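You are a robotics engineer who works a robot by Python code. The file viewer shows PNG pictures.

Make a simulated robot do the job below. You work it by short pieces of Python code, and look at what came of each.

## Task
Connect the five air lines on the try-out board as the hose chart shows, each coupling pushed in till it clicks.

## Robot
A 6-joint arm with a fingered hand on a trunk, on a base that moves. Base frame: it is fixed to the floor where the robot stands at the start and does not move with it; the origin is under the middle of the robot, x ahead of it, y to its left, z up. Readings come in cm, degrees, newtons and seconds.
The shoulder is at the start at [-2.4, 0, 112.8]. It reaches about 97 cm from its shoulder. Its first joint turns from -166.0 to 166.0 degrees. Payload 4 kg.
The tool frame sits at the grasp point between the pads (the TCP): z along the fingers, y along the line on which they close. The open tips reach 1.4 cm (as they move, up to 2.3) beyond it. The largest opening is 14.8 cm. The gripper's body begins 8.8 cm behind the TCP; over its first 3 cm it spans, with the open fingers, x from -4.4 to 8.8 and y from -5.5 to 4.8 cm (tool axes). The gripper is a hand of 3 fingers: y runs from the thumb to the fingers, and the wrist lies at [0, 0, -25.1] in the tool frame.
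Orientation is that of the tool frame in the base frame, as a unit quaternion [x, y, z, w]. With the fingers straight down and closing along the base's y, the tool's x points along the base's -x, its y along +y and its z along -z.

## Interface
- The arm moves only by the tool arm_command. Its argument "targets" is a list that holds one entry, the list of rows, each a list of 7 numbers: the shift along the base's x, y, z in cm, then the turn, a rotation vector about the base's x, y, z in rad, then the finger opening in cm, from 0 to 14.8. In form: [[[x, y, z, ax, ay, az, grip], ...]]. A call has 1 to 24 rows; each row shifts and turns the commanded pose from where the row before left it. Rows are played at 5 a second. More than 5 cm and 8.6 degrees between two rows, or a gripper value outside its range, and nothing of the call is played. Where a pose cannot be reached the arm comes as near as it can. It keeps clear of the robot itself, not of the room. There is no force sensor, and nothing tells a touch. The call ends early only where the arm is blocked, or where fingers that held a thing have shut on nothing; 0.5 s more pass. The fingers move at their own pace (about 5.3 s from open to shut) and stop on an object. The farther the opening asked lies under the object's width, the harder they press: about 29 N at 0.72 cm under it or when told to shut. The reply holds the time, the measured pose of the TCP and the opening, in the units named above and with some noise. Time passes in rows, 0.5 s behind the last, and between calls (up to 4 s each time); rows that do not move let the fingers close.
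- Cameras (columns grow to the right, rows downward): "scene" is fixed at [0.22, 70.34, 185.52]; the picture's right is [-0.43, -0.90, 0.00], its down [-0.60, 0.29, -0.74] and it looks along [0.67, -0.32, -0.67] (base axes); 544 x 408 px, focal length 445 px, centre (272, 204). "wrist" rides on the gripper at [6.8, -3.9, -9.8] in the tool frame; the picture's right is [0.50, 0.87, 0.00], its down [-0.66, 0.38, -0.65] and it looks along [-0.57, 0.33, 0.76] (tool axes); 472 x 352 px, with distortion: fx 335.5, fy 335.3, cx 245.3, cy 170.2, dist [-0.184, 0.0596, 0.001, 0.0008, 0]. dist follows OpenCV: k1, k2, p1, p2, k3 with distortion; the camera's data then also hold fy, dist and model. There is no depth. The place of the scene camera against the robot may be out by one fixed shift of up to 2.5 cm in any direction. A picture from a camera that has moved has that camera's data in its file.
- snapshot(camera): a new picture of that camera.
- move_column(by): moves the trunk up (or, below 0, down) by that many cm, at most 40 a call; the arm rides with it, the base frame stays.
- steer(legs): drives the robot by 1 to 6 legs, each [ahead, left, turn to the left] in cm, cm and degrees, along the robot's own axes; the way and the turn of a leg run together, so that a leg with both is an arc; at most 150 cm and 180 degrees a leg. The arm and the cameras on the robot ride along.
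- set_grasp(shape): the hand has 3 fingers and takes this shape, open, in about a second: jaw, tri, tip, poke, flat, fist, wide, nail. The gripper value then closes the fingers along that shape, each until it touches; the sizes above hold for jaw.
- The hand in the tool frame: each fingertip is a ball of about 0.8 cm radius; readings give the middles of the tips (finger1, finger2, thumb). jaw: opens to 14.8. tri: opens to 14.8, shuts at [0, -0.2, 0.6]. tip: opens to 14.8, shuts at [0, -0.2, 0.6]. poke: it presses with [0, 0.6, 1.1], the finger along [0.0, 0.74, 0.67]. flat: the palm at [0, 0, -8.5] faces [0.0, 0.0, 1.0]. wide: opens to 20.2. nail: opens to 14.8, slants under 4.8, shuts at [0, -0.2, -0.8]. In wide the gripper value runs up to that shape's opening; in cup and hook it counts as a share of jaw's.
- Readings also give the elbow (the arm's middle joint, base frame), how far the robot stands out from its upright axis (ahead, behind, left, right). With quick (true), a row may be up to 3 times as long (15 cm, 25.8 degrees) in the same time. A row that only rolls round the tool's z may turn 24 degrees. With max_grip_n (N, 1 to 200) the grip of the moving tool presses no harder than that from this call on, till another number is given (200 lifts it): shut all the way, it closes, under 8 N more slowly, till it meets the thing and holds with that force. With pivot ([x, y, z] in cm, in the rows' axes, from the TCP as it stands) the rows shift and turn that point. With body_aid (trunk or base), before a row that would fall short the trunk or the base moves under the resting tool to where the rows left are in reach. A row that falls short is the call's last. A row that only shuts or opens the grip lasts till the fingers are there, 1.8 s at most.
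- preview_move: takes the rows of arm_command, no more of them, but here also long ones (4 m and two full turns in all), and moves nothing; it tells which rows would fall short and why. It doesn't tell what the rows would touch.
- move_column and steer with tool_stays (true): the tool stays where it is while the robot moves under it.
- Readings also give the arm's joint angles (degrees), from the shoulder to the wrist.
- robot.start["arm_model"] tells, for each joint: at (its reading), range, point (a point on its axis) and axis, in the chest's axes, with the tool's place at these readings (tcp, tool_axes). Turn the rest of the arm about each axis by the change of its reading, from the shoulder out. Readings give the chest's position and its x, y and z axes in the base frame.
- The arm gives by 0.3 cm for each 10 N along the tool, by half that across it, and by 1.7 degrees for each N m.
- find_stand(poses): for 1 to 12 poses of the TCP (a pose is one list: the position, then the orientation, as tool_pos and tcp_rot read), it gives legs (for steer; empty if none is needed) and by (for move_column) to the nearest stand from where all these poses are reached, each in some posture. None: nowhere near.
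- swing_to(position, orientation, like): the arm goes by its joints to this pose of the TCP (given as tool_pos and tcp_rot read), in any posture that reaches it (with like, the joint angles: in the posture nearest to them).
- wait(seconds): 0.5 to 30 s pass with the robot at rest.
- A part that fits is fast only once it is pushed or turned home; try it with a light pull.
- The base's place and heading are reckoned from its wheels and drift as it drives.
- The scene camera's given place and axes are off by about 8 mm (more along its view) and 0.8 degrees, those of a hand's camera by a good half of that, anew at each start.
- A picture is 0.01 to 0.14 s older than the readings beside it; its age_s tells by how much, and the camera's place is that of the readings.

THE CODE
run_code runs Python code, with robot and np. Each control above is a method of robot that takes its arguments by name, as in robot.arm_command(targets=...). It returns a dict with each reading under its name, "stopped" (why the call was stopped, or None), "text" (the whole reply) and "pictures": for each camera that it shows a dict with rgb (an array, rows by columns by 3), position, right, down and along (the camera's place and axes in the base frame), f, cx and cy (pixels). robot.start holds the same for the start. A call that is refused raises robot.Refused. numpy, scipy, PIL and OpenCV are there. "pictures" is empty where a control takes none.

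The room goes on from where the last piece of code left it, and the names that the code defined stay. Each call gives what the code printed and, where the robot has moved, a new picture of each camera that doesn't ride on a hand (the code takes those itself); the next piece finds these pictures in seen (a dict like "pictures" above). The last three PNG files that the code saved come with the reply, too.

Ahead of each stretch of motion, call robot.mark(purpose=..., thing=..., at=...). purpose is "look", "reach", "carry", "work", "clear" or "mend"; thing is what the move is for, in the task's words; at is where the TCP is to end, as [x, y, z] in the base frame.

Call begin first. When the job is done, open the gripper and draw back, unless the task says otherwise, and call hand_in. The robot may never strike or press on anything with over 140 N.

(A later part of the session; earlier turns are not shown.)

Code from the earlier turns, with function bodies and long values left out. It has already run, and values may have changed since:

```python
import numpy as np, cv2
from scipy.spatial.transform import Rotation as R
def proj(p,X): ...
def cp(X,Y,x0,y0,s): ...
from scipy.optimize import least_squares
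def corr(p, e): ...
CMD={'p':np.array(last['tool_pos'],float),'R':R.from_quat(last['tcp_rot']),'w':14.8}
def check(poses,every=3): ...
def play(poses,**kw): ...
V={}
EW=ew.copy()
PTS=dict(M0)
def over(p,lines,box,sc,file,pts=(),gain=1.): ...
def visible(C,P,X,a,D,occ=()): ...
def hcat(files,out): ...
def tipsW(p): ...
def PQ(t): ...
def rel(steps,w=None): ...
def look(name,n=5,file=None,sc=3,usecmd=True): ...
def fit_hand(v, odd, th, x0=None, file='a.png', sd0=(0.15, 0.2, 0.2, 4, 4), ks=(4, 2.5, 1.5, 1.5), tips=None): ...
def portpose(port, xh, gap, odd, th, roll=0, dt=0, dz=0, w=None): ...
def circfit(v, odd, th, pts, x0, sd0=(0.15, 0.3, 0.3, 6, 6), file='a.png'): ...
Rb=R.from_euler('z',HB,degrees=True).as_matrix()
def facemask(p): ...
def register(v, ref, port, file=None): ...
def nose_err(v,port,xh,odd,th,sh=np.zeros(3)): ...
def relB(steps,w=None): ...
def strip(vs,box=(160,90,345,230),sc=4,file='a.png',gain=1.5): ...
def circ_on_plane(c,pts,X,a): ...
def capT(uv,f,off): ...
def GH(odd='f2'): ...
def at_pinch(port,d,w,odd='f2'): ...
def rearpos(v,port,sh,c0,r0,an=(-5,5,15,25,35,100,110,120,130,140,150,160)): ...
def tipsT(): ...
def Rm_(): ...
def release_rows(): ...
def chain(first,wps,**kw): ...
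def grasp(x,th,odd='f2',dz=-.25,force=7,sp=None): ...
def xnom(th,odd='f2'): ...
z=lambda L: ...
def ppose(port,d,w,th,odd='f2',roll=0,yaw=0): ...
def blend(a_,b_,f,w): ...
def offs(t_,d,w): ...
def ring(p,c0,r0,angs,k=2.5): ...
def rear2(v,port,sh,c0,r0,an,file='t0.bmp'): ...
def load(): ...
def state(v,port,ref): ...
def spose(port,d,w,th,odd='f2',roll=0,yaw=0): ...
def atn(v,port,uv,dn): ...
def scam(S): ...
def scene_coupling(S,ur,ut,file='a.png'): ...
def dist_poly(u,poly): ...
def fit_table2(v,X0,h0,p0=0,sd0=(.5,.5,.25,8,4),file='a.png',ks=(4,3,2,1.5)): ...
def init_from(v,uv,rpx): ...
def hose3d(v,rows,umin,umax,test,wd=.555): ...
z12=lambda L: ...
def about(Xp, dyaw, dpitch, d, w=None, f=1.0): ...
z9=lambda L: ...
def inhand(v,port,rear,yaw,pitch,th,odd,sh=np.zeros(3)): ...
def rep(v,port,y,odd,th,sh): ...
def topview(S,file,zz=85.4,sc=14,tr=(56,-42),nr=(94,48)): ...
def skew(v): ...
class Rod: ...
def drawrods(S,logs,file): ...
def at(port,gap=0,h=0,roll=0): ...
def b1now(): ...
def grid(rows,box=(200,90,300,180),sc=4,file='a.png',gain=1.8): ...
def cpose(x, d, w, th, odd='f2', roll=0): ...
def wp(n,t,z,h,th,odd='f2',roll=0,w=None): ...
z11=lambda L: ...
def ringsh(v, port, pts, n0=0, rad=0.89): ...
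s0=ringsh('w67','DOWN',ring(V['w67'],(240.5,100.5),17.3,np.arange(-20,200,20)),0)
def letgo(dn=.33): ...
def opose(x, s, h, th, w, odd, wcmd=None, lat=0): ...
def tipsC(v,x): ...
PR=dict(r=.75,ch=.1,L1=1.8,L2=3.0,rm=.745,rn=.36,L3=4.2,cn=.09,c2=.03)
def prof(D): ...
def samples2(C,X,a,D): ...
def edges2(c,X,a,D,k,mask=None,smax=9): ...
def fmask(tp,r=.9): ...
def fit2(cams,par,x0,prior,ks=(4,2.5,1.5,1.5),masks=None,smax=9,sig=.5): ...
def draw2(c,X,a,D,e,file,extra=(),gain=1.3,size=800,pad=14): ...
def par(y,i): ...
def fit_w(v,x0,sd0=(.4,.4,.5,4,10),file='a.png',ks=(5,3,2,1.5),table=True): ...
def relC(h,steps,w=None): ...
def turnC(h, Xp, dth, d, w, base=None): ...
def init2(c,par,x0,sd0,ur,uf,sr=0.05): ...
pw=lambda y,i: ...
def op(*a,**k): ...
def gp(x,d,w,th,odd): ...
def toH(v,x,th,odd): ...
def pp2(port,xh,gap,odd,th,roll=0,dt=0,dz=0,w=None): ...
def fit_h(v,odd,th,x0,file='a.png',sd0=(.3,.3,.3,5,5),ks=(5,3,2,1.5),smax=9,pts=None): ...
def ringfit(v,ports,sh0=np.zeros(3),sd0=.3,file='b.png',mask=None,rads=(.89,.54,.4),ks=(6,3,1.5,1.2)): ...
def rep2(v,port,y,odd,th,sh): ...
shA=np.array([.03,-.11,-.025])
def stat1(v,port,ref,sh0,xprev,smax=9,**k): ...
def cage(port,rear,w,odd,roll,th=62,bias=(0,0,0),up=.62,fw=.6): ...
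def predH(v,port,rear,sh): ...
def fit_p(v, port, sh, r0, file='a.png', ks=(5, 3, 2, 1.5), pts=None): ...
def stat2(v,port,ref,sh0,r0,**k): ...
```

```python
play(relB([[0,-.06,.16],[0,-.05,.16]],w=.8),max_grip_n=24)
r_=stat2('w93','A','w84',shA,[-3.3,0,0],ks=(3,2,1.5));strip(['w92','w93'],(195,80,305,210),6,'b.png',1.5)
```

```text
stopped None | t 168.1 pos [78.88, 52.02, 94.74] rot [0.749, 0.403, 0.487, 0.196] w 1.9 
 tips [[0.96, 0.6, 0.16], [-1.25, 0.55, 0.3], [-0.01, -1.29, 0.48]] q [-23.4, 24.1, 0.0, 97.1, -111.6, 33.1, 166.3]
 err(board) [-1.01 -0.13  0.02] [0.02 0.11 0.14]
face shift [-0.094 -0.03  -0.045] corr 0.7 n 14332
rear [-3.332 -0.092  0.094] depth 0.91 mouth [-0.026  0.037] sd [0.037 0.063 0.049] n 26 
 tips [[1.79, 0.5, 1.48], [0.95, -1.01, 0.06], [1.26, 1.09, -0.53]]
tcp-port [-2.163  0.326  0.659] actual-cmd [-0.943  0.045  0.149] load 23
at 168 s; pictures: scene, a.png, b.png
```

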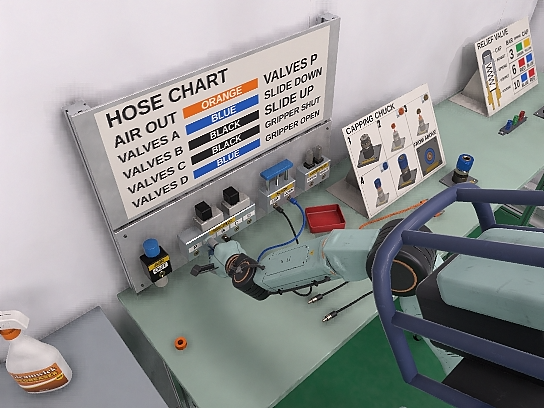

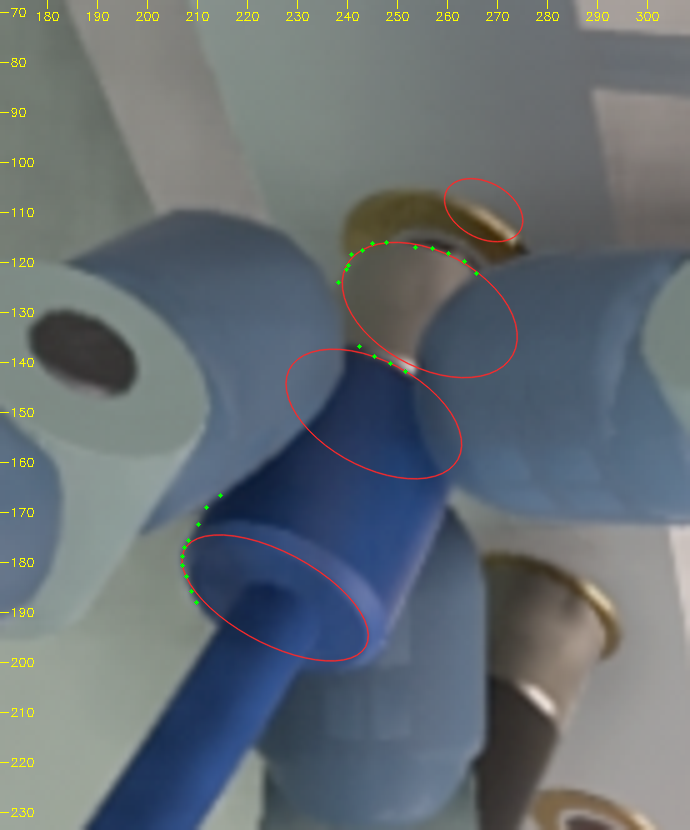

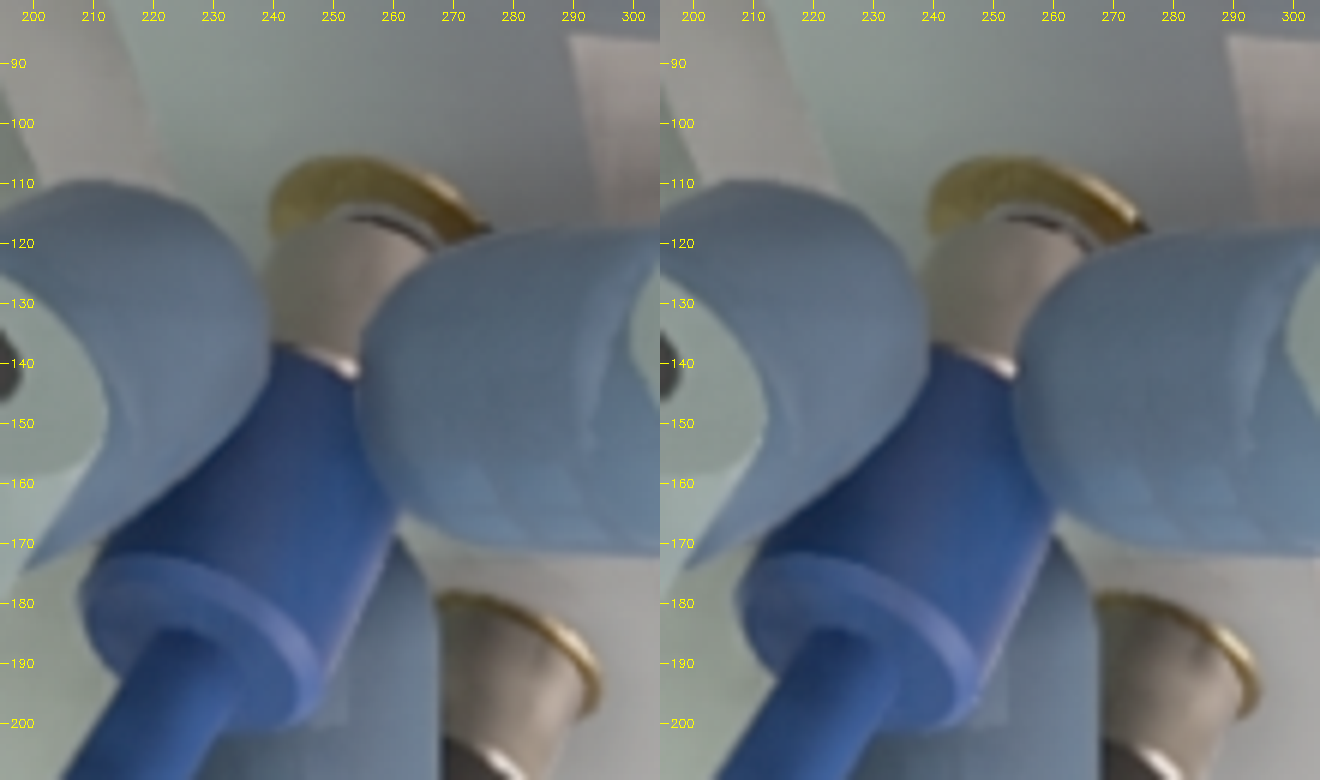

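```python
sh73=register('w73','w67','DOWN')+s0
rear2('w73','DOWN',sh73,np.array([222.5,78.]),18,[130,150,170,190,210,230,250,270,290,310,330,350,10],'t0.bmp')
rear2('w72','DOWN',V['w72']['sh']+s0,np.array([253.,145.]),22.3,[60,75,90,105,120,200,220,240,260,280,300],'t1.bmp')
rear2('w70','DOWN',V['w70']['sh']+s0,np.array([252.5,146.]),22.5,[60,75,90,105,120,200,220,240,260,280,300],'t2.bmp');hcat(['t0.bmp','t1.bmp','t2.bmp'],'b.png')
fit_p('w90','B',V['w90']['sh'],[-3.0,0,0],'t0.bmp',ks=(3,2,1.5));fit_p('w93','B',V['w93']['sh'],[-3.0,0,0],'t1.bmp',ks=(3,2,1.5))
c=corr(V['w93'],EW);draw2(c,PTS['A']+Rb@(V['w93']['sh']+[-3.35,-.02,0]),Rb[:,0],dict(PR,r=.75),None,'t2.bmp',pad=35,size=900);hcat(['t0.bmp','t1.bmp','t2.bmp'],'a.png')
over(V['w93'],[],(0,0,472,352),3,'c.png',gain=1.3)
```

```text
face shift [ 0.063 -0.053 -0.058] corr 0.97 n 7632
w73 rear -3.01 [0.073 0.114] px [222.14  77.38  18.46] res 0.26
w72 rear -2.87 [0.03  0.224] px [252.13 144.9   22.11] res 0.15
w70 rear -3.36 [-0.047  0.225] px [252.14 145.74  22.46] res 0.09
rear [-3.001 -0.195 -0.044] depth 1.24 mouth [-0.     0.001] sd [0.048 0.104 0.039] n 37 
 tips [[1.63, 5.01, 1.43], [0.53, 3.38, 0.24], [0.81, 5.5, -0.56]]
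rear [-3.028 -0.145 -0.021] depth 1.21 mouth [ 0.012 -0.006] sd [0.048 0.107 0.041] n 40 
 tips [[1.76, 5.0, 1.56], [0.84, 3.51, 0.16], [1.2, 5.6, -0.44]]
at 168 s; pictures: scene, b.png, a.png, c.png
```

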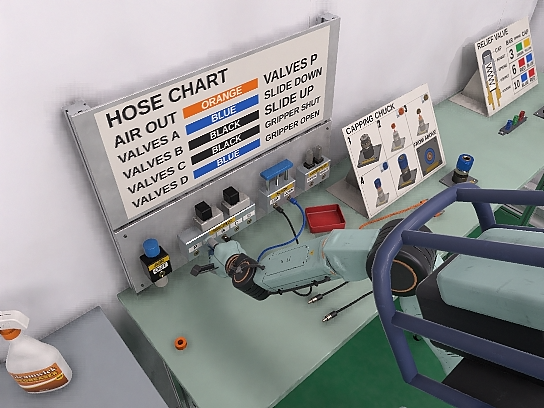

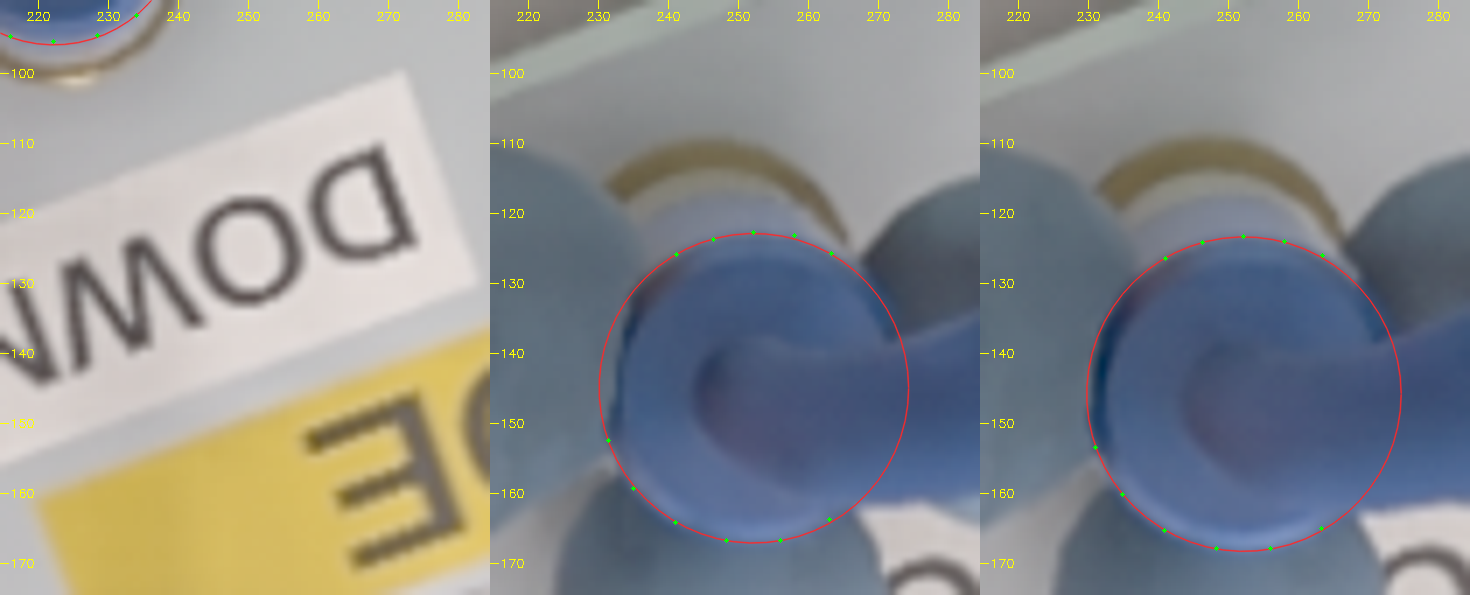

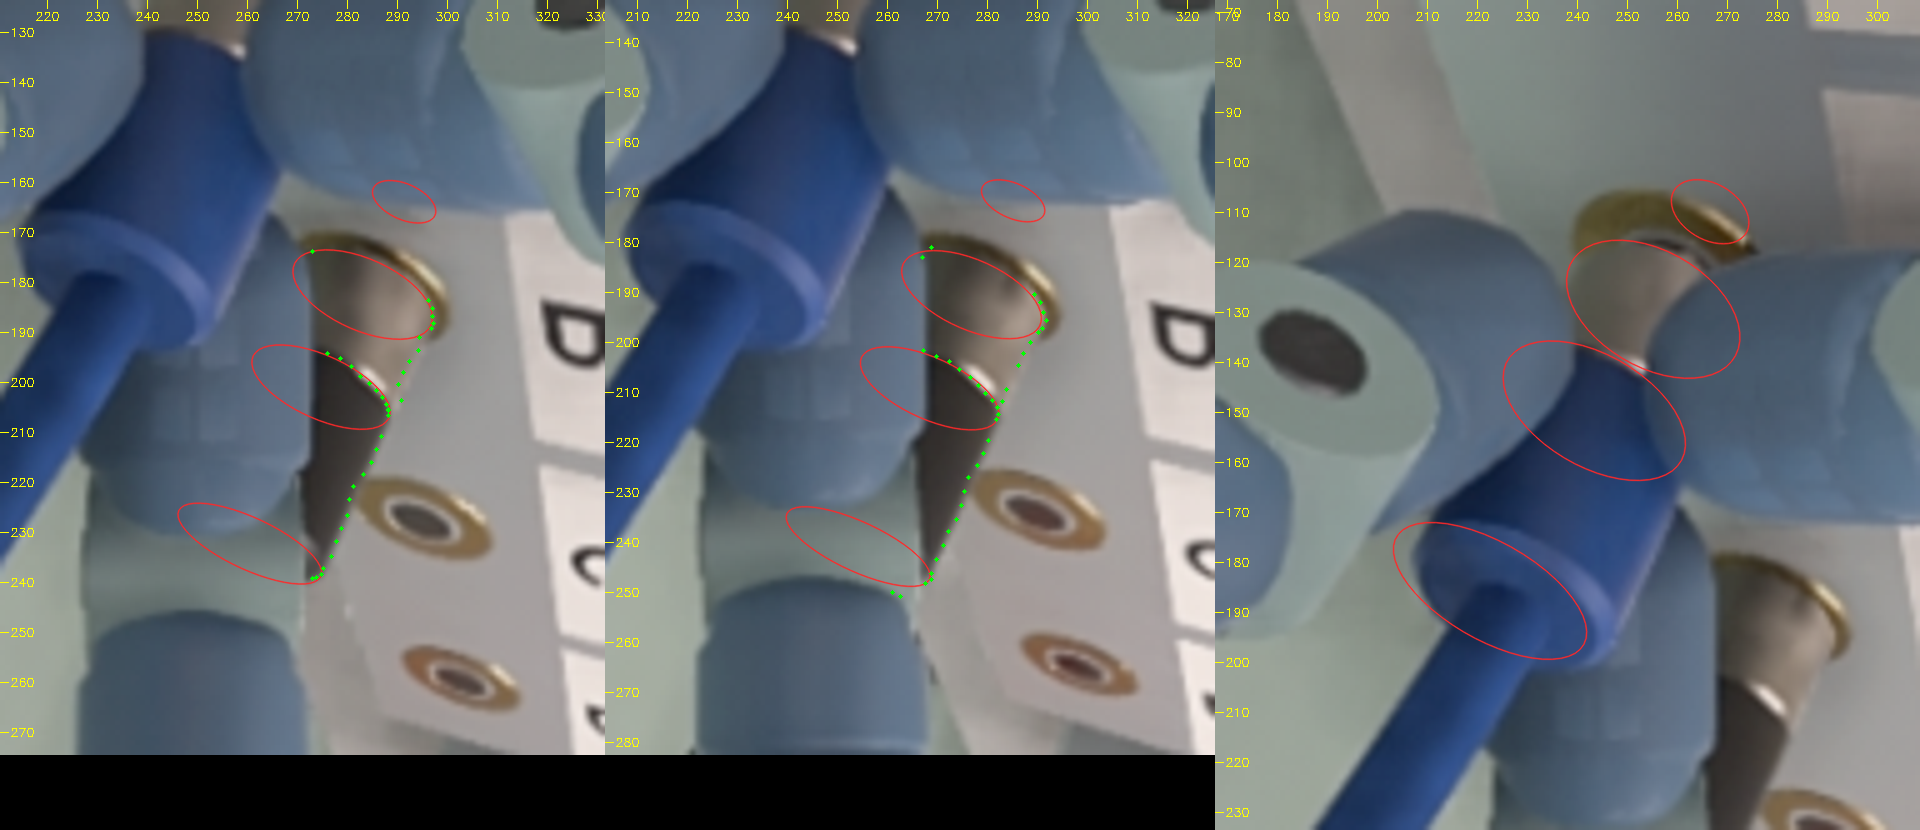

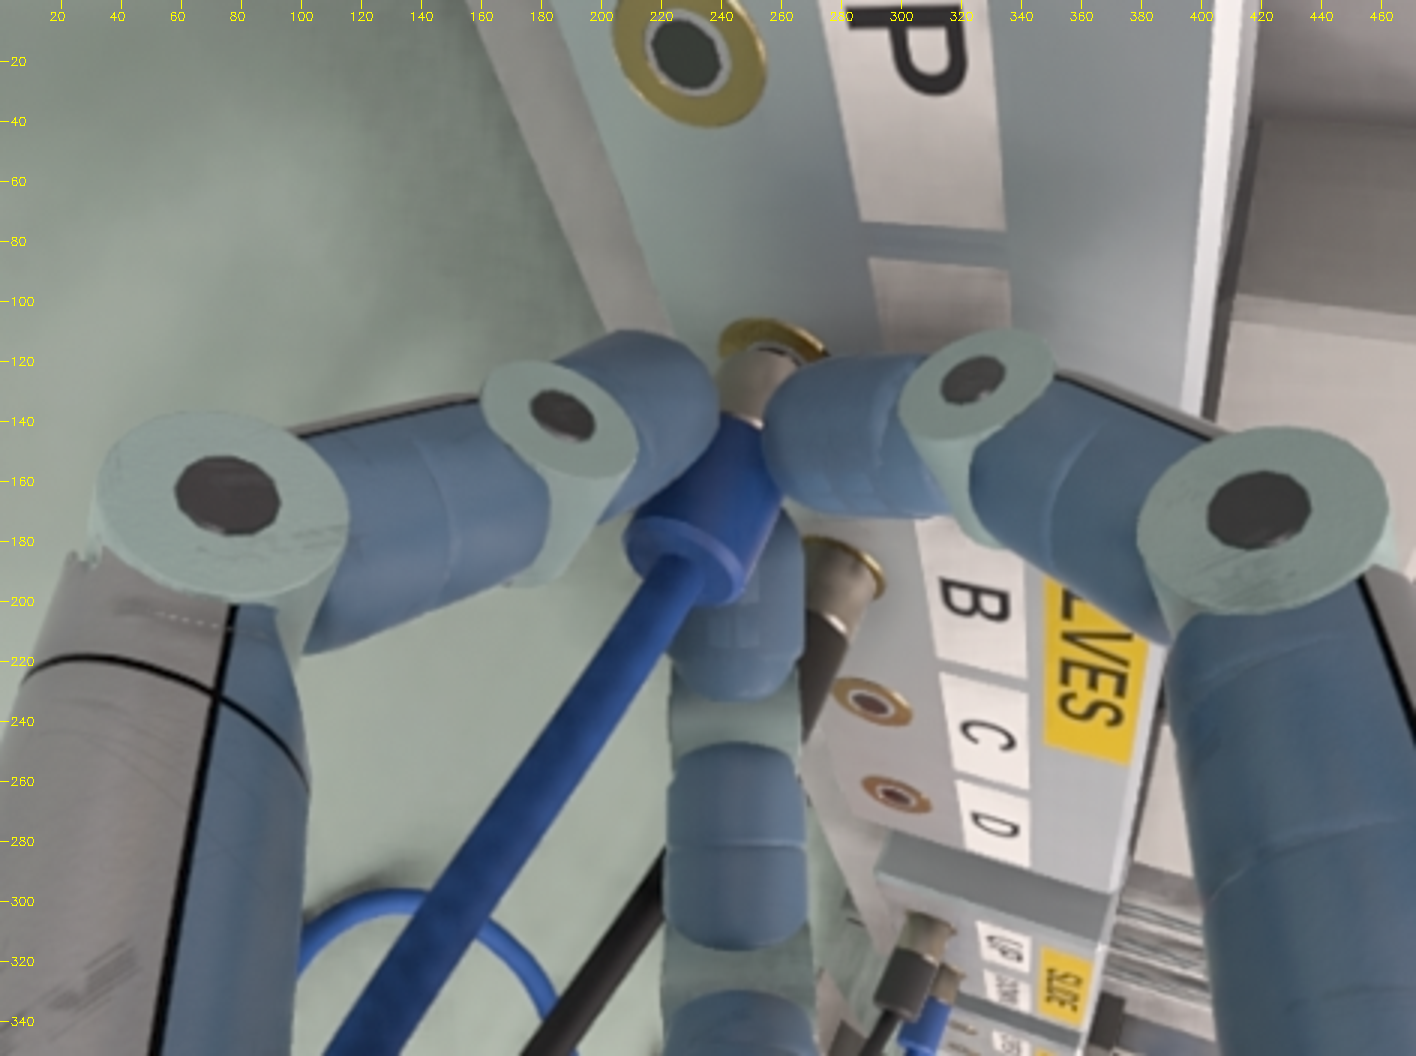

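```python
play(relB([[.12,-.03,-.12],[.15,0,-.1],[.15,0,-.06]],w=.6),max_grip_n=27)
r_=stat2('w94','A','w84',shA,[-3.2,0,.1],ks=(3,2,1.5));strip(['w93','w94'],(195,80,305,210),6,'b.png',1.5)
```

```text
stopped None | t 168.9 pos [78.96, 52.03, 94.99] rot [0.748, 0.404, 0.488, 0.195] w 2.02 
 tips [[0.79, 0.59, 0.13], [-1.25, 0.55, 0.3], [0.02, -1.45, 0.44]] q [-23.3, 24.4, 0.0, 96.7, -111.8, 33.0, 166.4]
 err(board) [-1.35 -0.11  0.55] [0.05 0.03 0.35]
face shift [ 0.018 -0.074  0.026] corr 0.69 n 14323
rear [-3.096 -0.271 -0.061] depth 1.14 mouth [-0.008  0.025] sd [0.057 0.097 0.073] n 13 
 tips [[1.59, 0.69, 1.5], [0.7, -0.8, 0.32], [0.96, 1.44, -0.39]]
tcp-port [-2.134  0.376  0.711] actual-cmd [-1.334  0.124  0.482] load 34
at 169 s; pictures: scene, a.png, b.png
```

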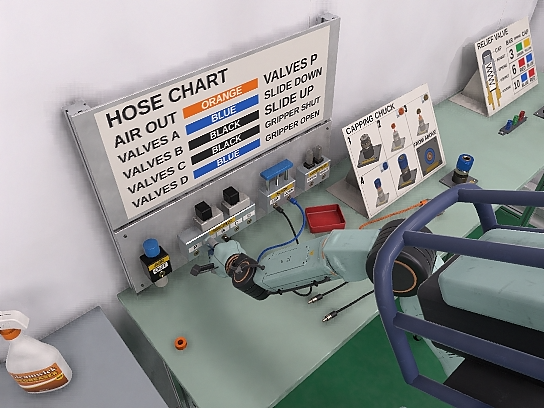

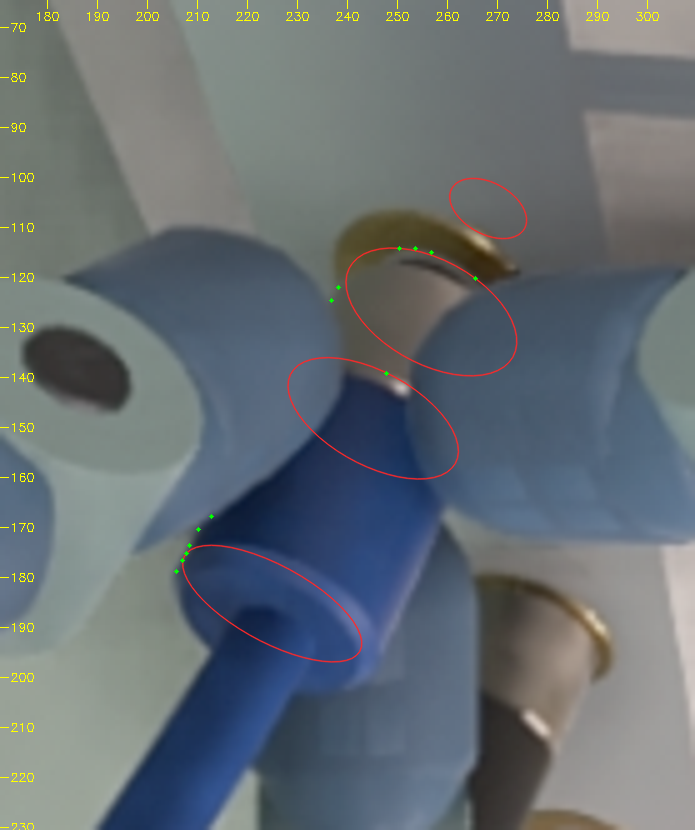

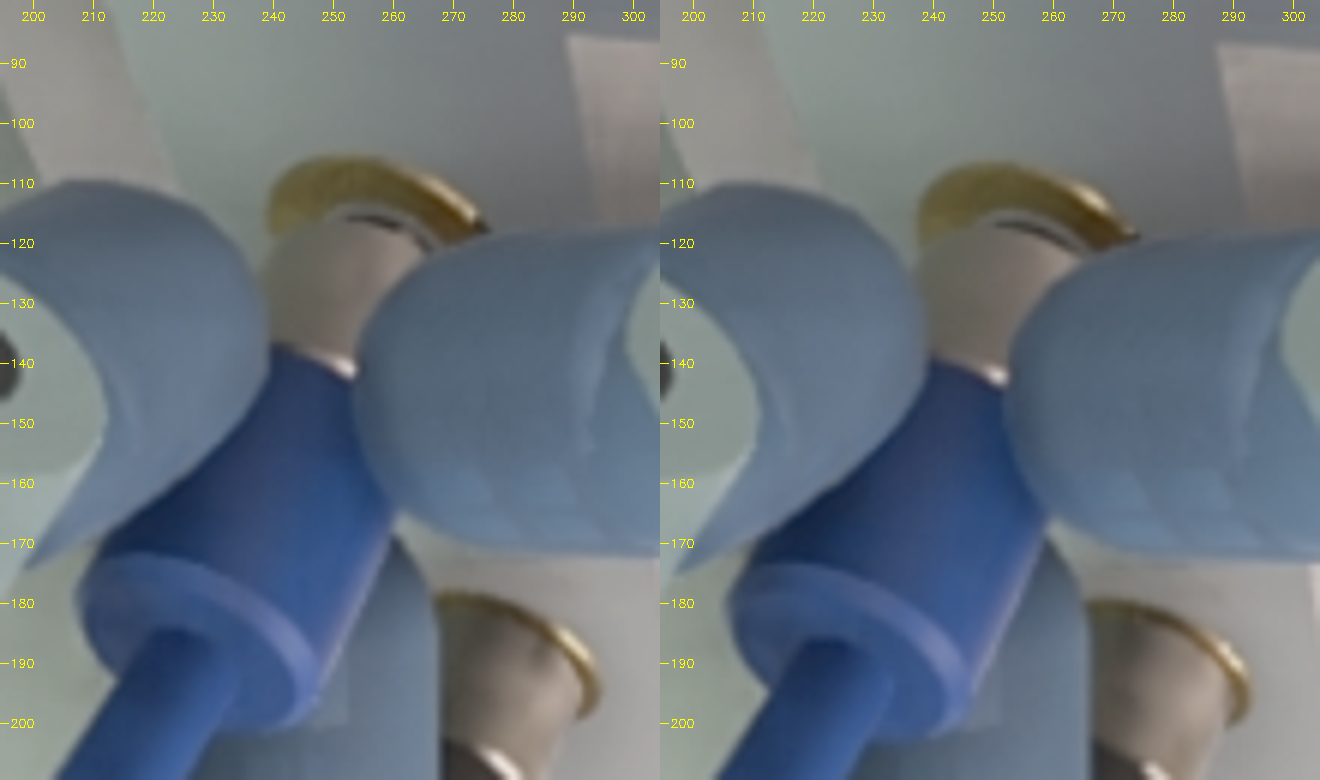

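```python
play(relB([[-.5,-.03,.05],[-.45,-.04,0],[-.25,-.03,-.03]],w=1.0),max_grip_n=17)
r_=stat2('w95','A','w84',shA,[-3.4,0,0],ks=(4,3,2,1.5));strip(['w94','w95'],(195,80,305,210),6,'b.png',1.5)
def nominal(v,port,n,file='c.png'): draw2(corr(V[v],EW),PTS[port]+Rb@(V[v]['sh']+[n,0,0]),Rb[:,0],dict(PR,r=.75),None,file,pad=25,size=900,gain=1.6)
nominal('w95','A',-3.38)
```

```text
stopped None | t 170.0 pos [78.86, 51.93, 94.89] rot [0.749, 0.402, 0.49, 0.195] w 1.92 
 tips [[0.96, 0.63, 0.18], [-1.25, 0.55, 0.3], [0.02, -1.45, 0.44]] q [-23.4, 23.8, 0.0, 97.8, -112.9, 33.4, 167.8]
 err(board) [-0.28 -0.08  0.43] [ 0.22 -0.19  0.18]
face shift [-0.06  -0.057  0.022] corr 0.71 n 14431
rear [-3.33  -0.145  0.053] depth 0.91 mouth [-0.026  0.048] sd [0.039 0.065 0.05 ] n 23 
 tips [[1.66, 0.54, 1.43], [0.78, -0.95, 0.12], [1.06, 1.27, -0.47]]
tcp-port [-2.242  0.283  0.637] actual-cmd [-0.242  0.132  0.387] load 9
at 170 s; pictures: scene, a.png, b.png, c.png
```

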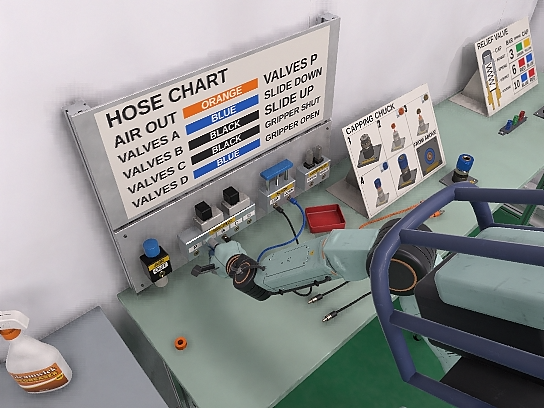

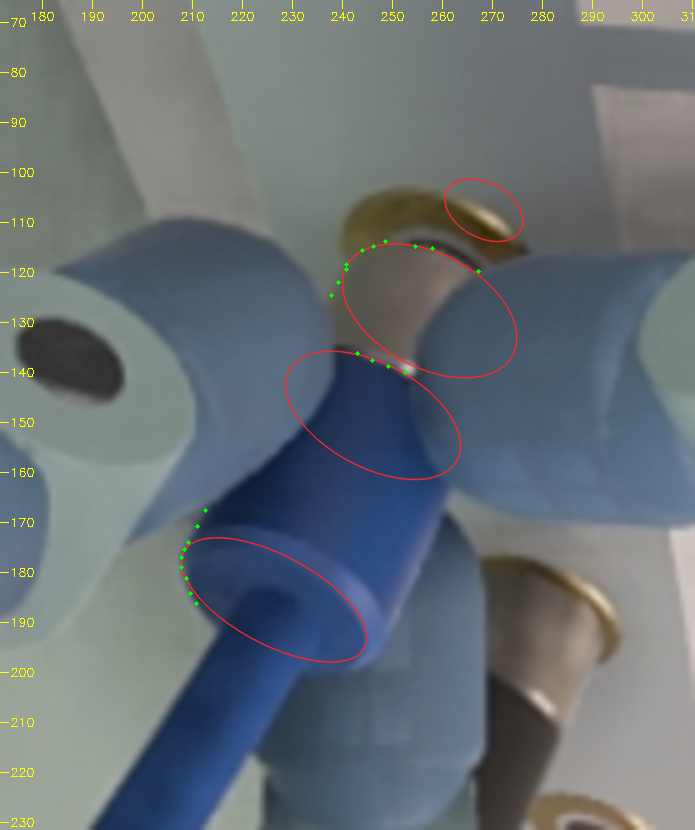

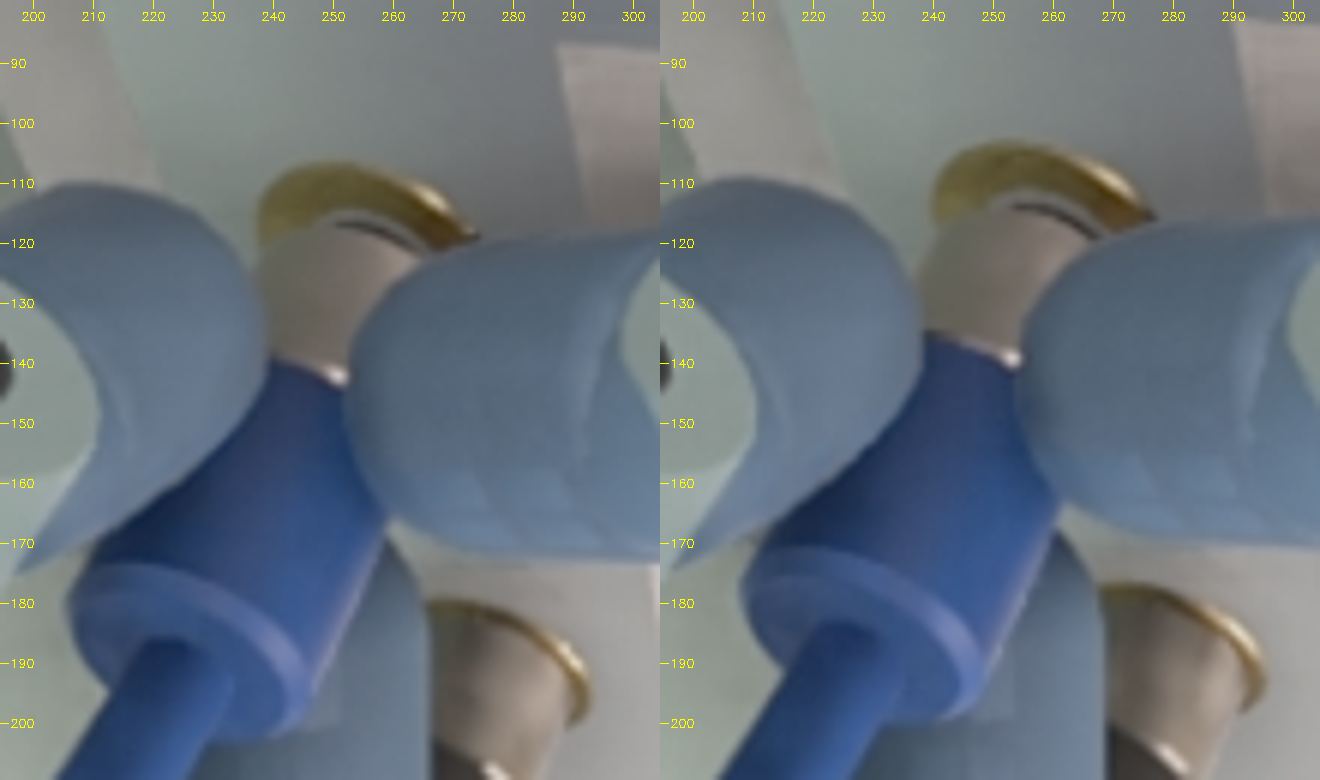

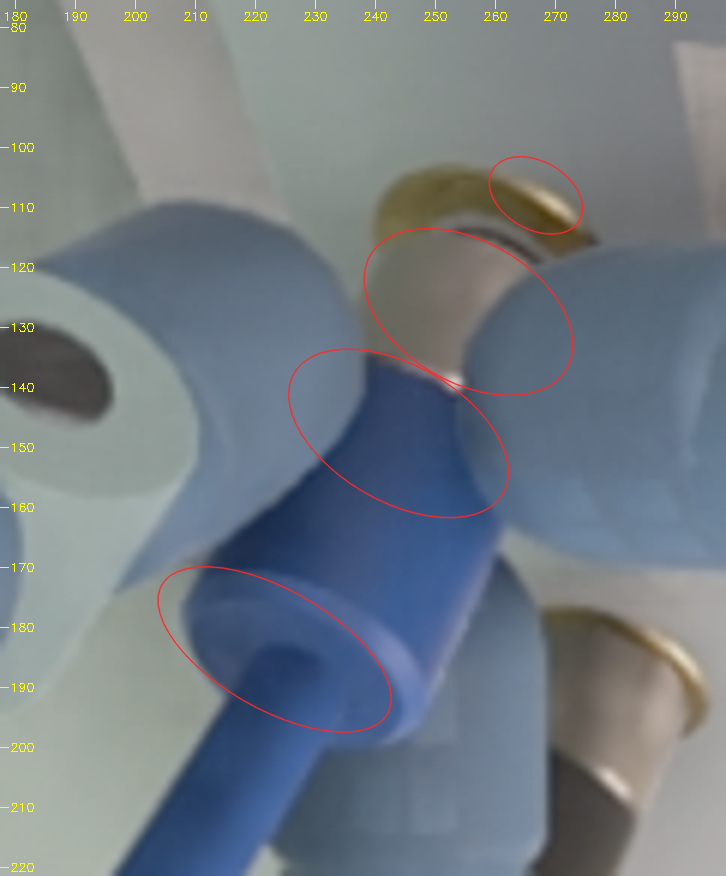

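```python
over(V['w95'],[],(200,95,285,210),10,'a.png',gain=1.8)
Xm=PTS['A']+Rb@[.4,0,0]
def turnP(Xm,dyaw,dlean,droll,d=(0,0,0),w=None,f=1.):
    Q=R.from_rotvec(Rb@np.radians([droll,-dlean,dyaw])*f);return (Xm+Q.apply(CMD['p']-Xm)+Rb@np.array(d,float)*f,Q*CMD['R'],CMD['w'] if w is None else w)
for a_ in[(-1.5,3,0),(-1.5,3,-3),(-2.5,3,-3),(-2.5,5,-6)]:check([turnP(Xm,*a_)],1)
```

```text
0 tcp [90.2 29.  94.3] cam [83.3 38.2 99.6] wr [ 67.6  33.3 104.4] q [ -24.   26.   98. -116.   38.  172.] e 0.1 dq 4
0 tcp [90.2 29.  94.3] cam [83.3 38.4 99.1] wr [ 67.6  33.8 104.1] q [ -25.   26.   97. -115.   39.  169.] e 0.0 dq 6
0 tcp [90.2 29.1 94.3] cam [83.5 38.6 99.1] wr [ 67.7  34.3 104.1] q [ -25.   26.   97. -114.   40.  168.] e 0.0 dq 7
0 tcp [90.2 29.1 94.2] cam [83.4 38.8 98.2] wr [ 67.3  34.8 103. ] q [ -26.   27.   97. -117.   44.  169.] e 0.0 dq 10
at 170 s; pictures: a.png
```

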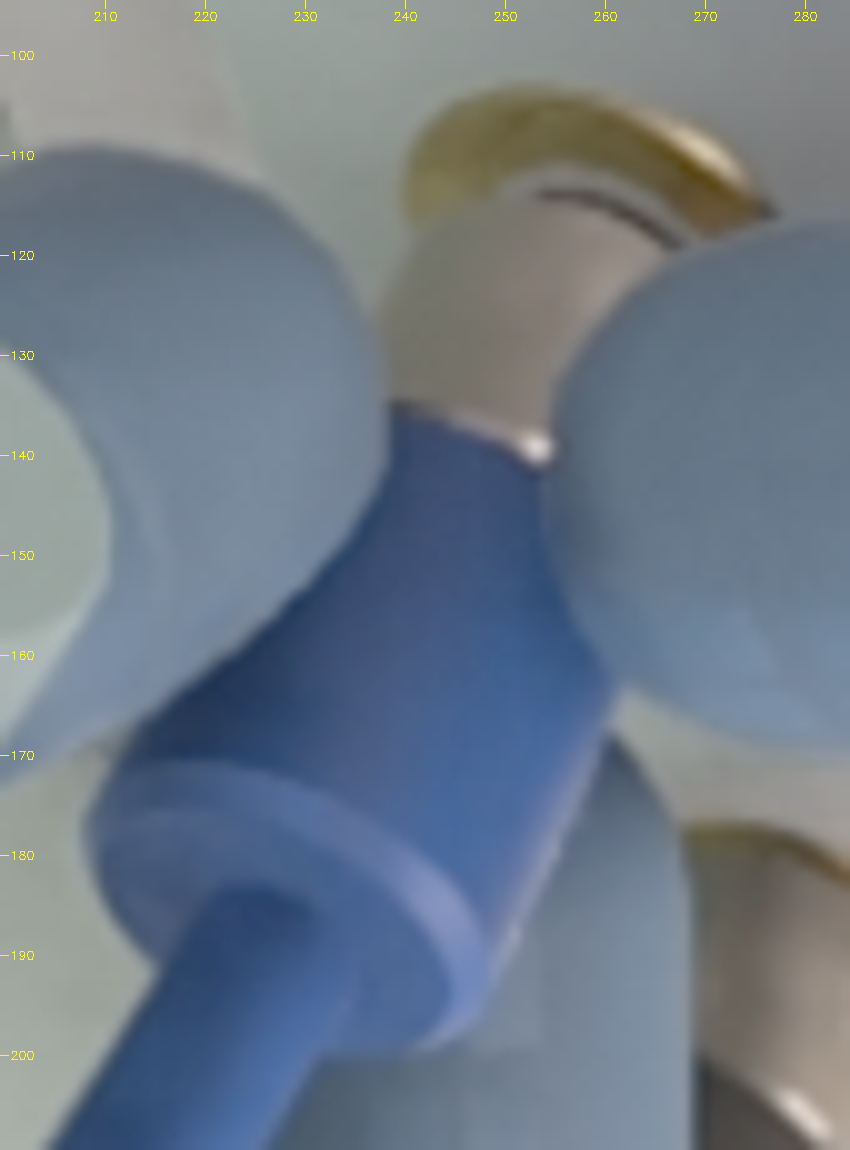

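```python
z10=lambda L:[cp(X,Y,200,95,10) for X,Y in L]
def circ_p(v,port,pts,r0):
    c=corr(V[v],EW);sh=V[v]['sh']
    def f(y):
        a=np.r_[.3,y[3:5]]-y[:3];a=Rb@a/np.linalg.norm(a);X=PTS[port]+Rb@(sh+y[:3]);r=[]
        for k,uu in pts.items():
            s_,rad={'R':(y[5],.745),'r':(0,y[6]),'B':(1.84,.74),'F':(2.96,.74)}[k]
            for u in uu:
                an=np.linspace(0,6.2832,720);e1=np.cross(a,[0,0,1]);e1/=np.linalg.norm(e1);L=proj(c,X+s_*a+rad*(np.outer(np.cos(an),e1)+np.outer(np.sin(an),np.cross(a,e1))));j=np.linalg.norm(L-u,axis=1)[:-1].argmin();t=L[j+1]-L[j];r.append((t[0]*(u[1]-L[j,1])-t[1]*(u[0]-L[j,0]))/np.linalg.norm(t)/.4)
        return np.r_[r,y[3:5]/.025,(y[5]-.14)/.04,(y[6]-.63)/.03]
    o=least_squares(lambda q:f(q-10),np.r_[r0,0,0,.14,.63]+10,diff_step=1e-4);print(o.x-10,np.sqrt(np.diag(np.linalg.inv(o.jac.T@o.jac))),np.abs(o.fun).mean());return o.x-10
circ_p('w95','A',{'R':z10([(100,800),(130,772),(190,760),(260,770),(340,805),(420,868),(470,930),(488,980),(82,840)]),'r':z10([(110,840),(140,815),(200,808),(280,828),(360,873),(420,930),(450,985),(440,1030),(390,1052),(110,905),(150,968)]),'B':z10([(400,400),(450,415),(510,445)]),'F':z10([(560,197),(620,215),(675,250),(470,200),(420,230)])},[-3.4,-.1,.1])
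```

```text
[-3.418  0.031  0.226 -0.003  0.027  0.125  0.658] [0.025 0.038 0.025 0.017 0.018 0.01  0.008] 0.9065717558296402
at 170 s; pictures: none, as the robot has not moved
```

```python
path=[turnP(Xm,0,3.6,-4.5,[0,0,.2],f=f) for f in(.5,1)];check(path,1);play(path,max_grip_n=17)
r_=stat2('w96','A','w84',shA,[-3.4,0,0],ks=(4,3,2,1.5));nominal('w96','A',-3.4);over(V['w96'],[],(200,95,285,210),10,'b.png',gain=1.8)
```

```text
0 tcp [90.2 29.  94.5] cam [83.2 38.1 99.5] wr [ 67.7  33.  104.8] q [ -24.   25.   98. -115.   36.  169.] e 0.0 dq 3
1 tcp [90.2 29.  94.5] cam [83.  38.3 98.9] wr [ 67.3  33.4 104. ] q [ -24.   26.   98. -118.   39.  170.] e 0.0 dq 3
stopped None | t 170.7 pos [78.67, 52.02, 94.71] rot [0.723, 0.409, 0.506, 0.234] w 1.85 
 tips [[0.96, 0.63, 0.18], [-1.24, 0.56, 0.3], [0.0, -1.41, 0.47]] q [-24.5, 25.2, 0.0, 98.9, -118.3, 39.3, 170.1]
 err(board) [-0.42  0.04  0.22] [0.06 0.08 0.16]
face shift [-0.081  0.055 -0.019] corr 0.69 n 12929
rear [-3.312 -0.163 -0.086] depth 0.93 mouth [-0.012  0.042] sd [0.04  0.064 0.04 ] n 25 
 tips [[1.59, 0.62, 1.43], [0.81, -1.03, 0.25], [1.16, 1.16, -0.66]]
tcp-port [-2.276  0.336  0.491] actual-cmd [-0.266  0.171  0.205] load 6
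at 171 s; pictures: scene, a.png, c.png, b.png
```

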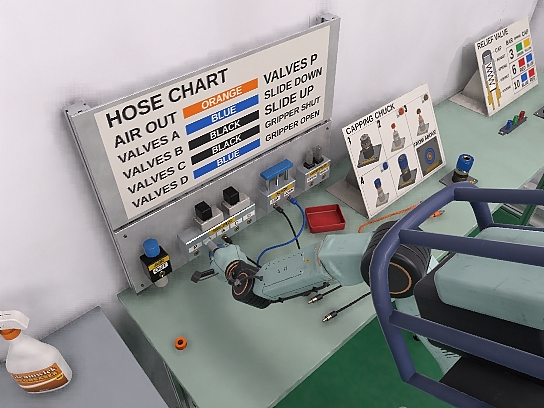

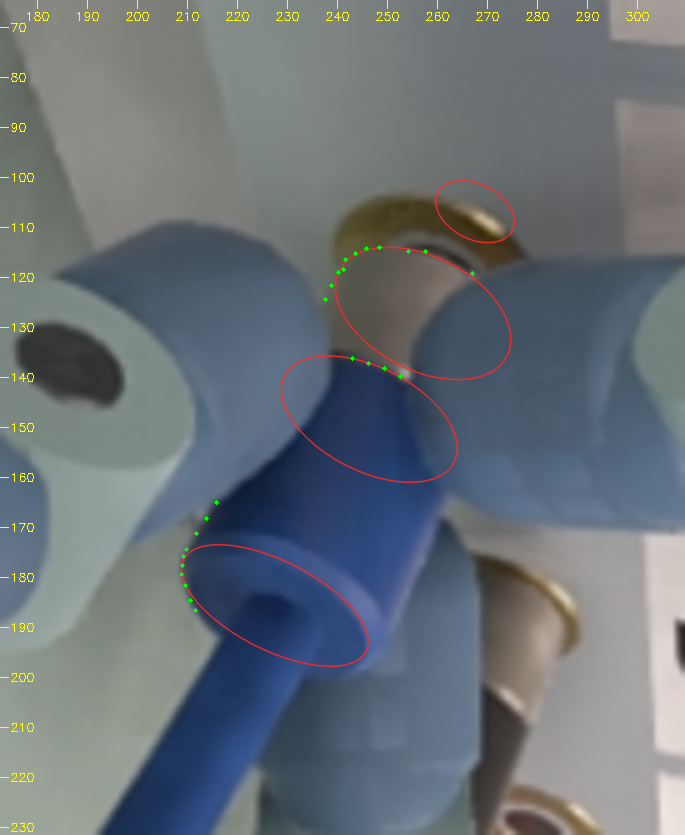

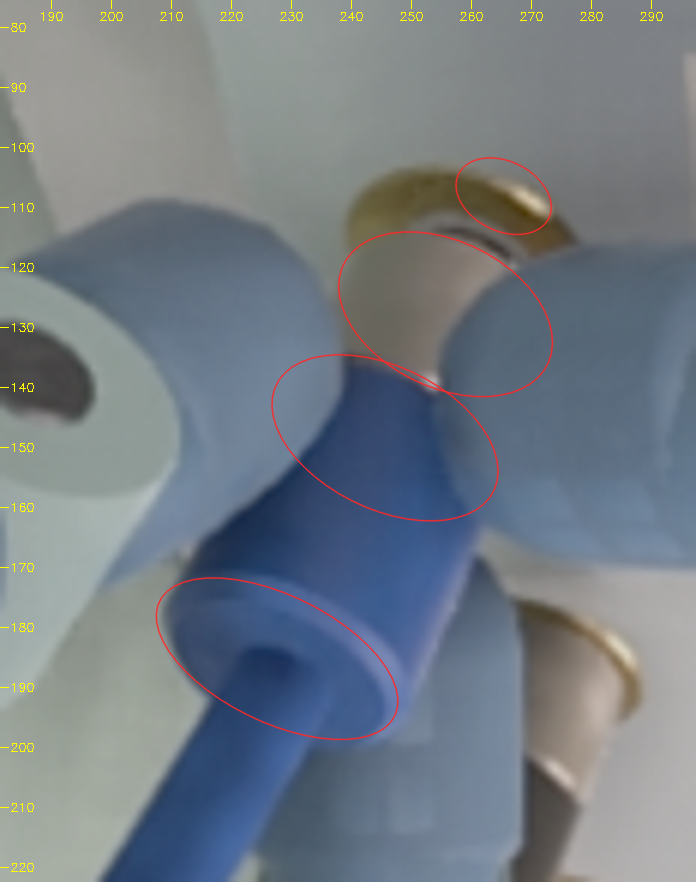

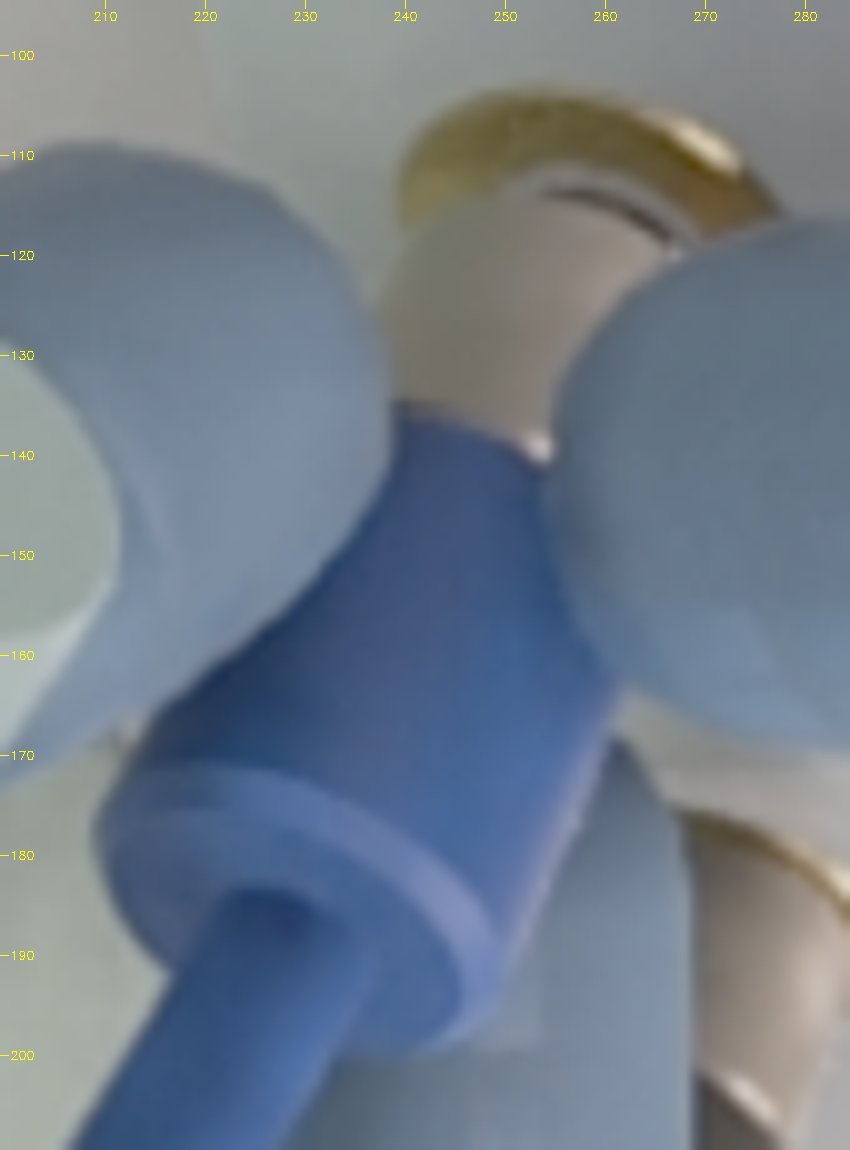

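```python
path=[turnP(Xm,0,.9,-1,[.95,0,-.17],f=f) for f in(.3,.6,.85,1)];check(path,4);play(path,max_grip_n=20)
r_=stat2('w97','A','w84',shA,[-3.05,0,0],ks=(4,3,2,1.5));nominal('w97','A',-3.02);strip(['w96','w97'],(195,80,305,210),6,'b.png',1.5)
```

```text
3 tcp [91.1 29.  94.3] cam [83.9 38.4 98.4] wr [ 68.1  33.6 103.3] q [ -24.   27.   97. -119.   40.  170.] e 0.0 dq 0
stopped None | t 171.9 pos [79.32, 52.33, 94.67] rot [0.716, 0.408, 0.512, 0.242] w 1.85 
 tips [[0.91, 0.49, 0.22], [-1.28, 0.53, 0.26], [0.0, -1.41, 0.47]] q [-24.4, 26.4, 0.0, 97.8, -119.4, 40.3, 170.2]
 err(board) [-0.66  0.16  0.39] [ 0.22 -0.14  0.1 ]
face shift [0.053 0.038 0.03 ] corr 0.67 n 11392
rear [-2.863 -0.102 -0.156] depth 1.38 mouth [0.003 0.012] sd [0.048 0.085 0.049] n 18 
 tips [[1.66, 0.7, 1.35], [0.87, -0.96, 0.19], [1.17, 1.14, -0.62]]
tcp-port [-1.779  0.417  0.465] actual-cmd [-0.715  0.248  0.389] load 19
at 172 s; pictures: scene, a.png, c.png, b.png
```

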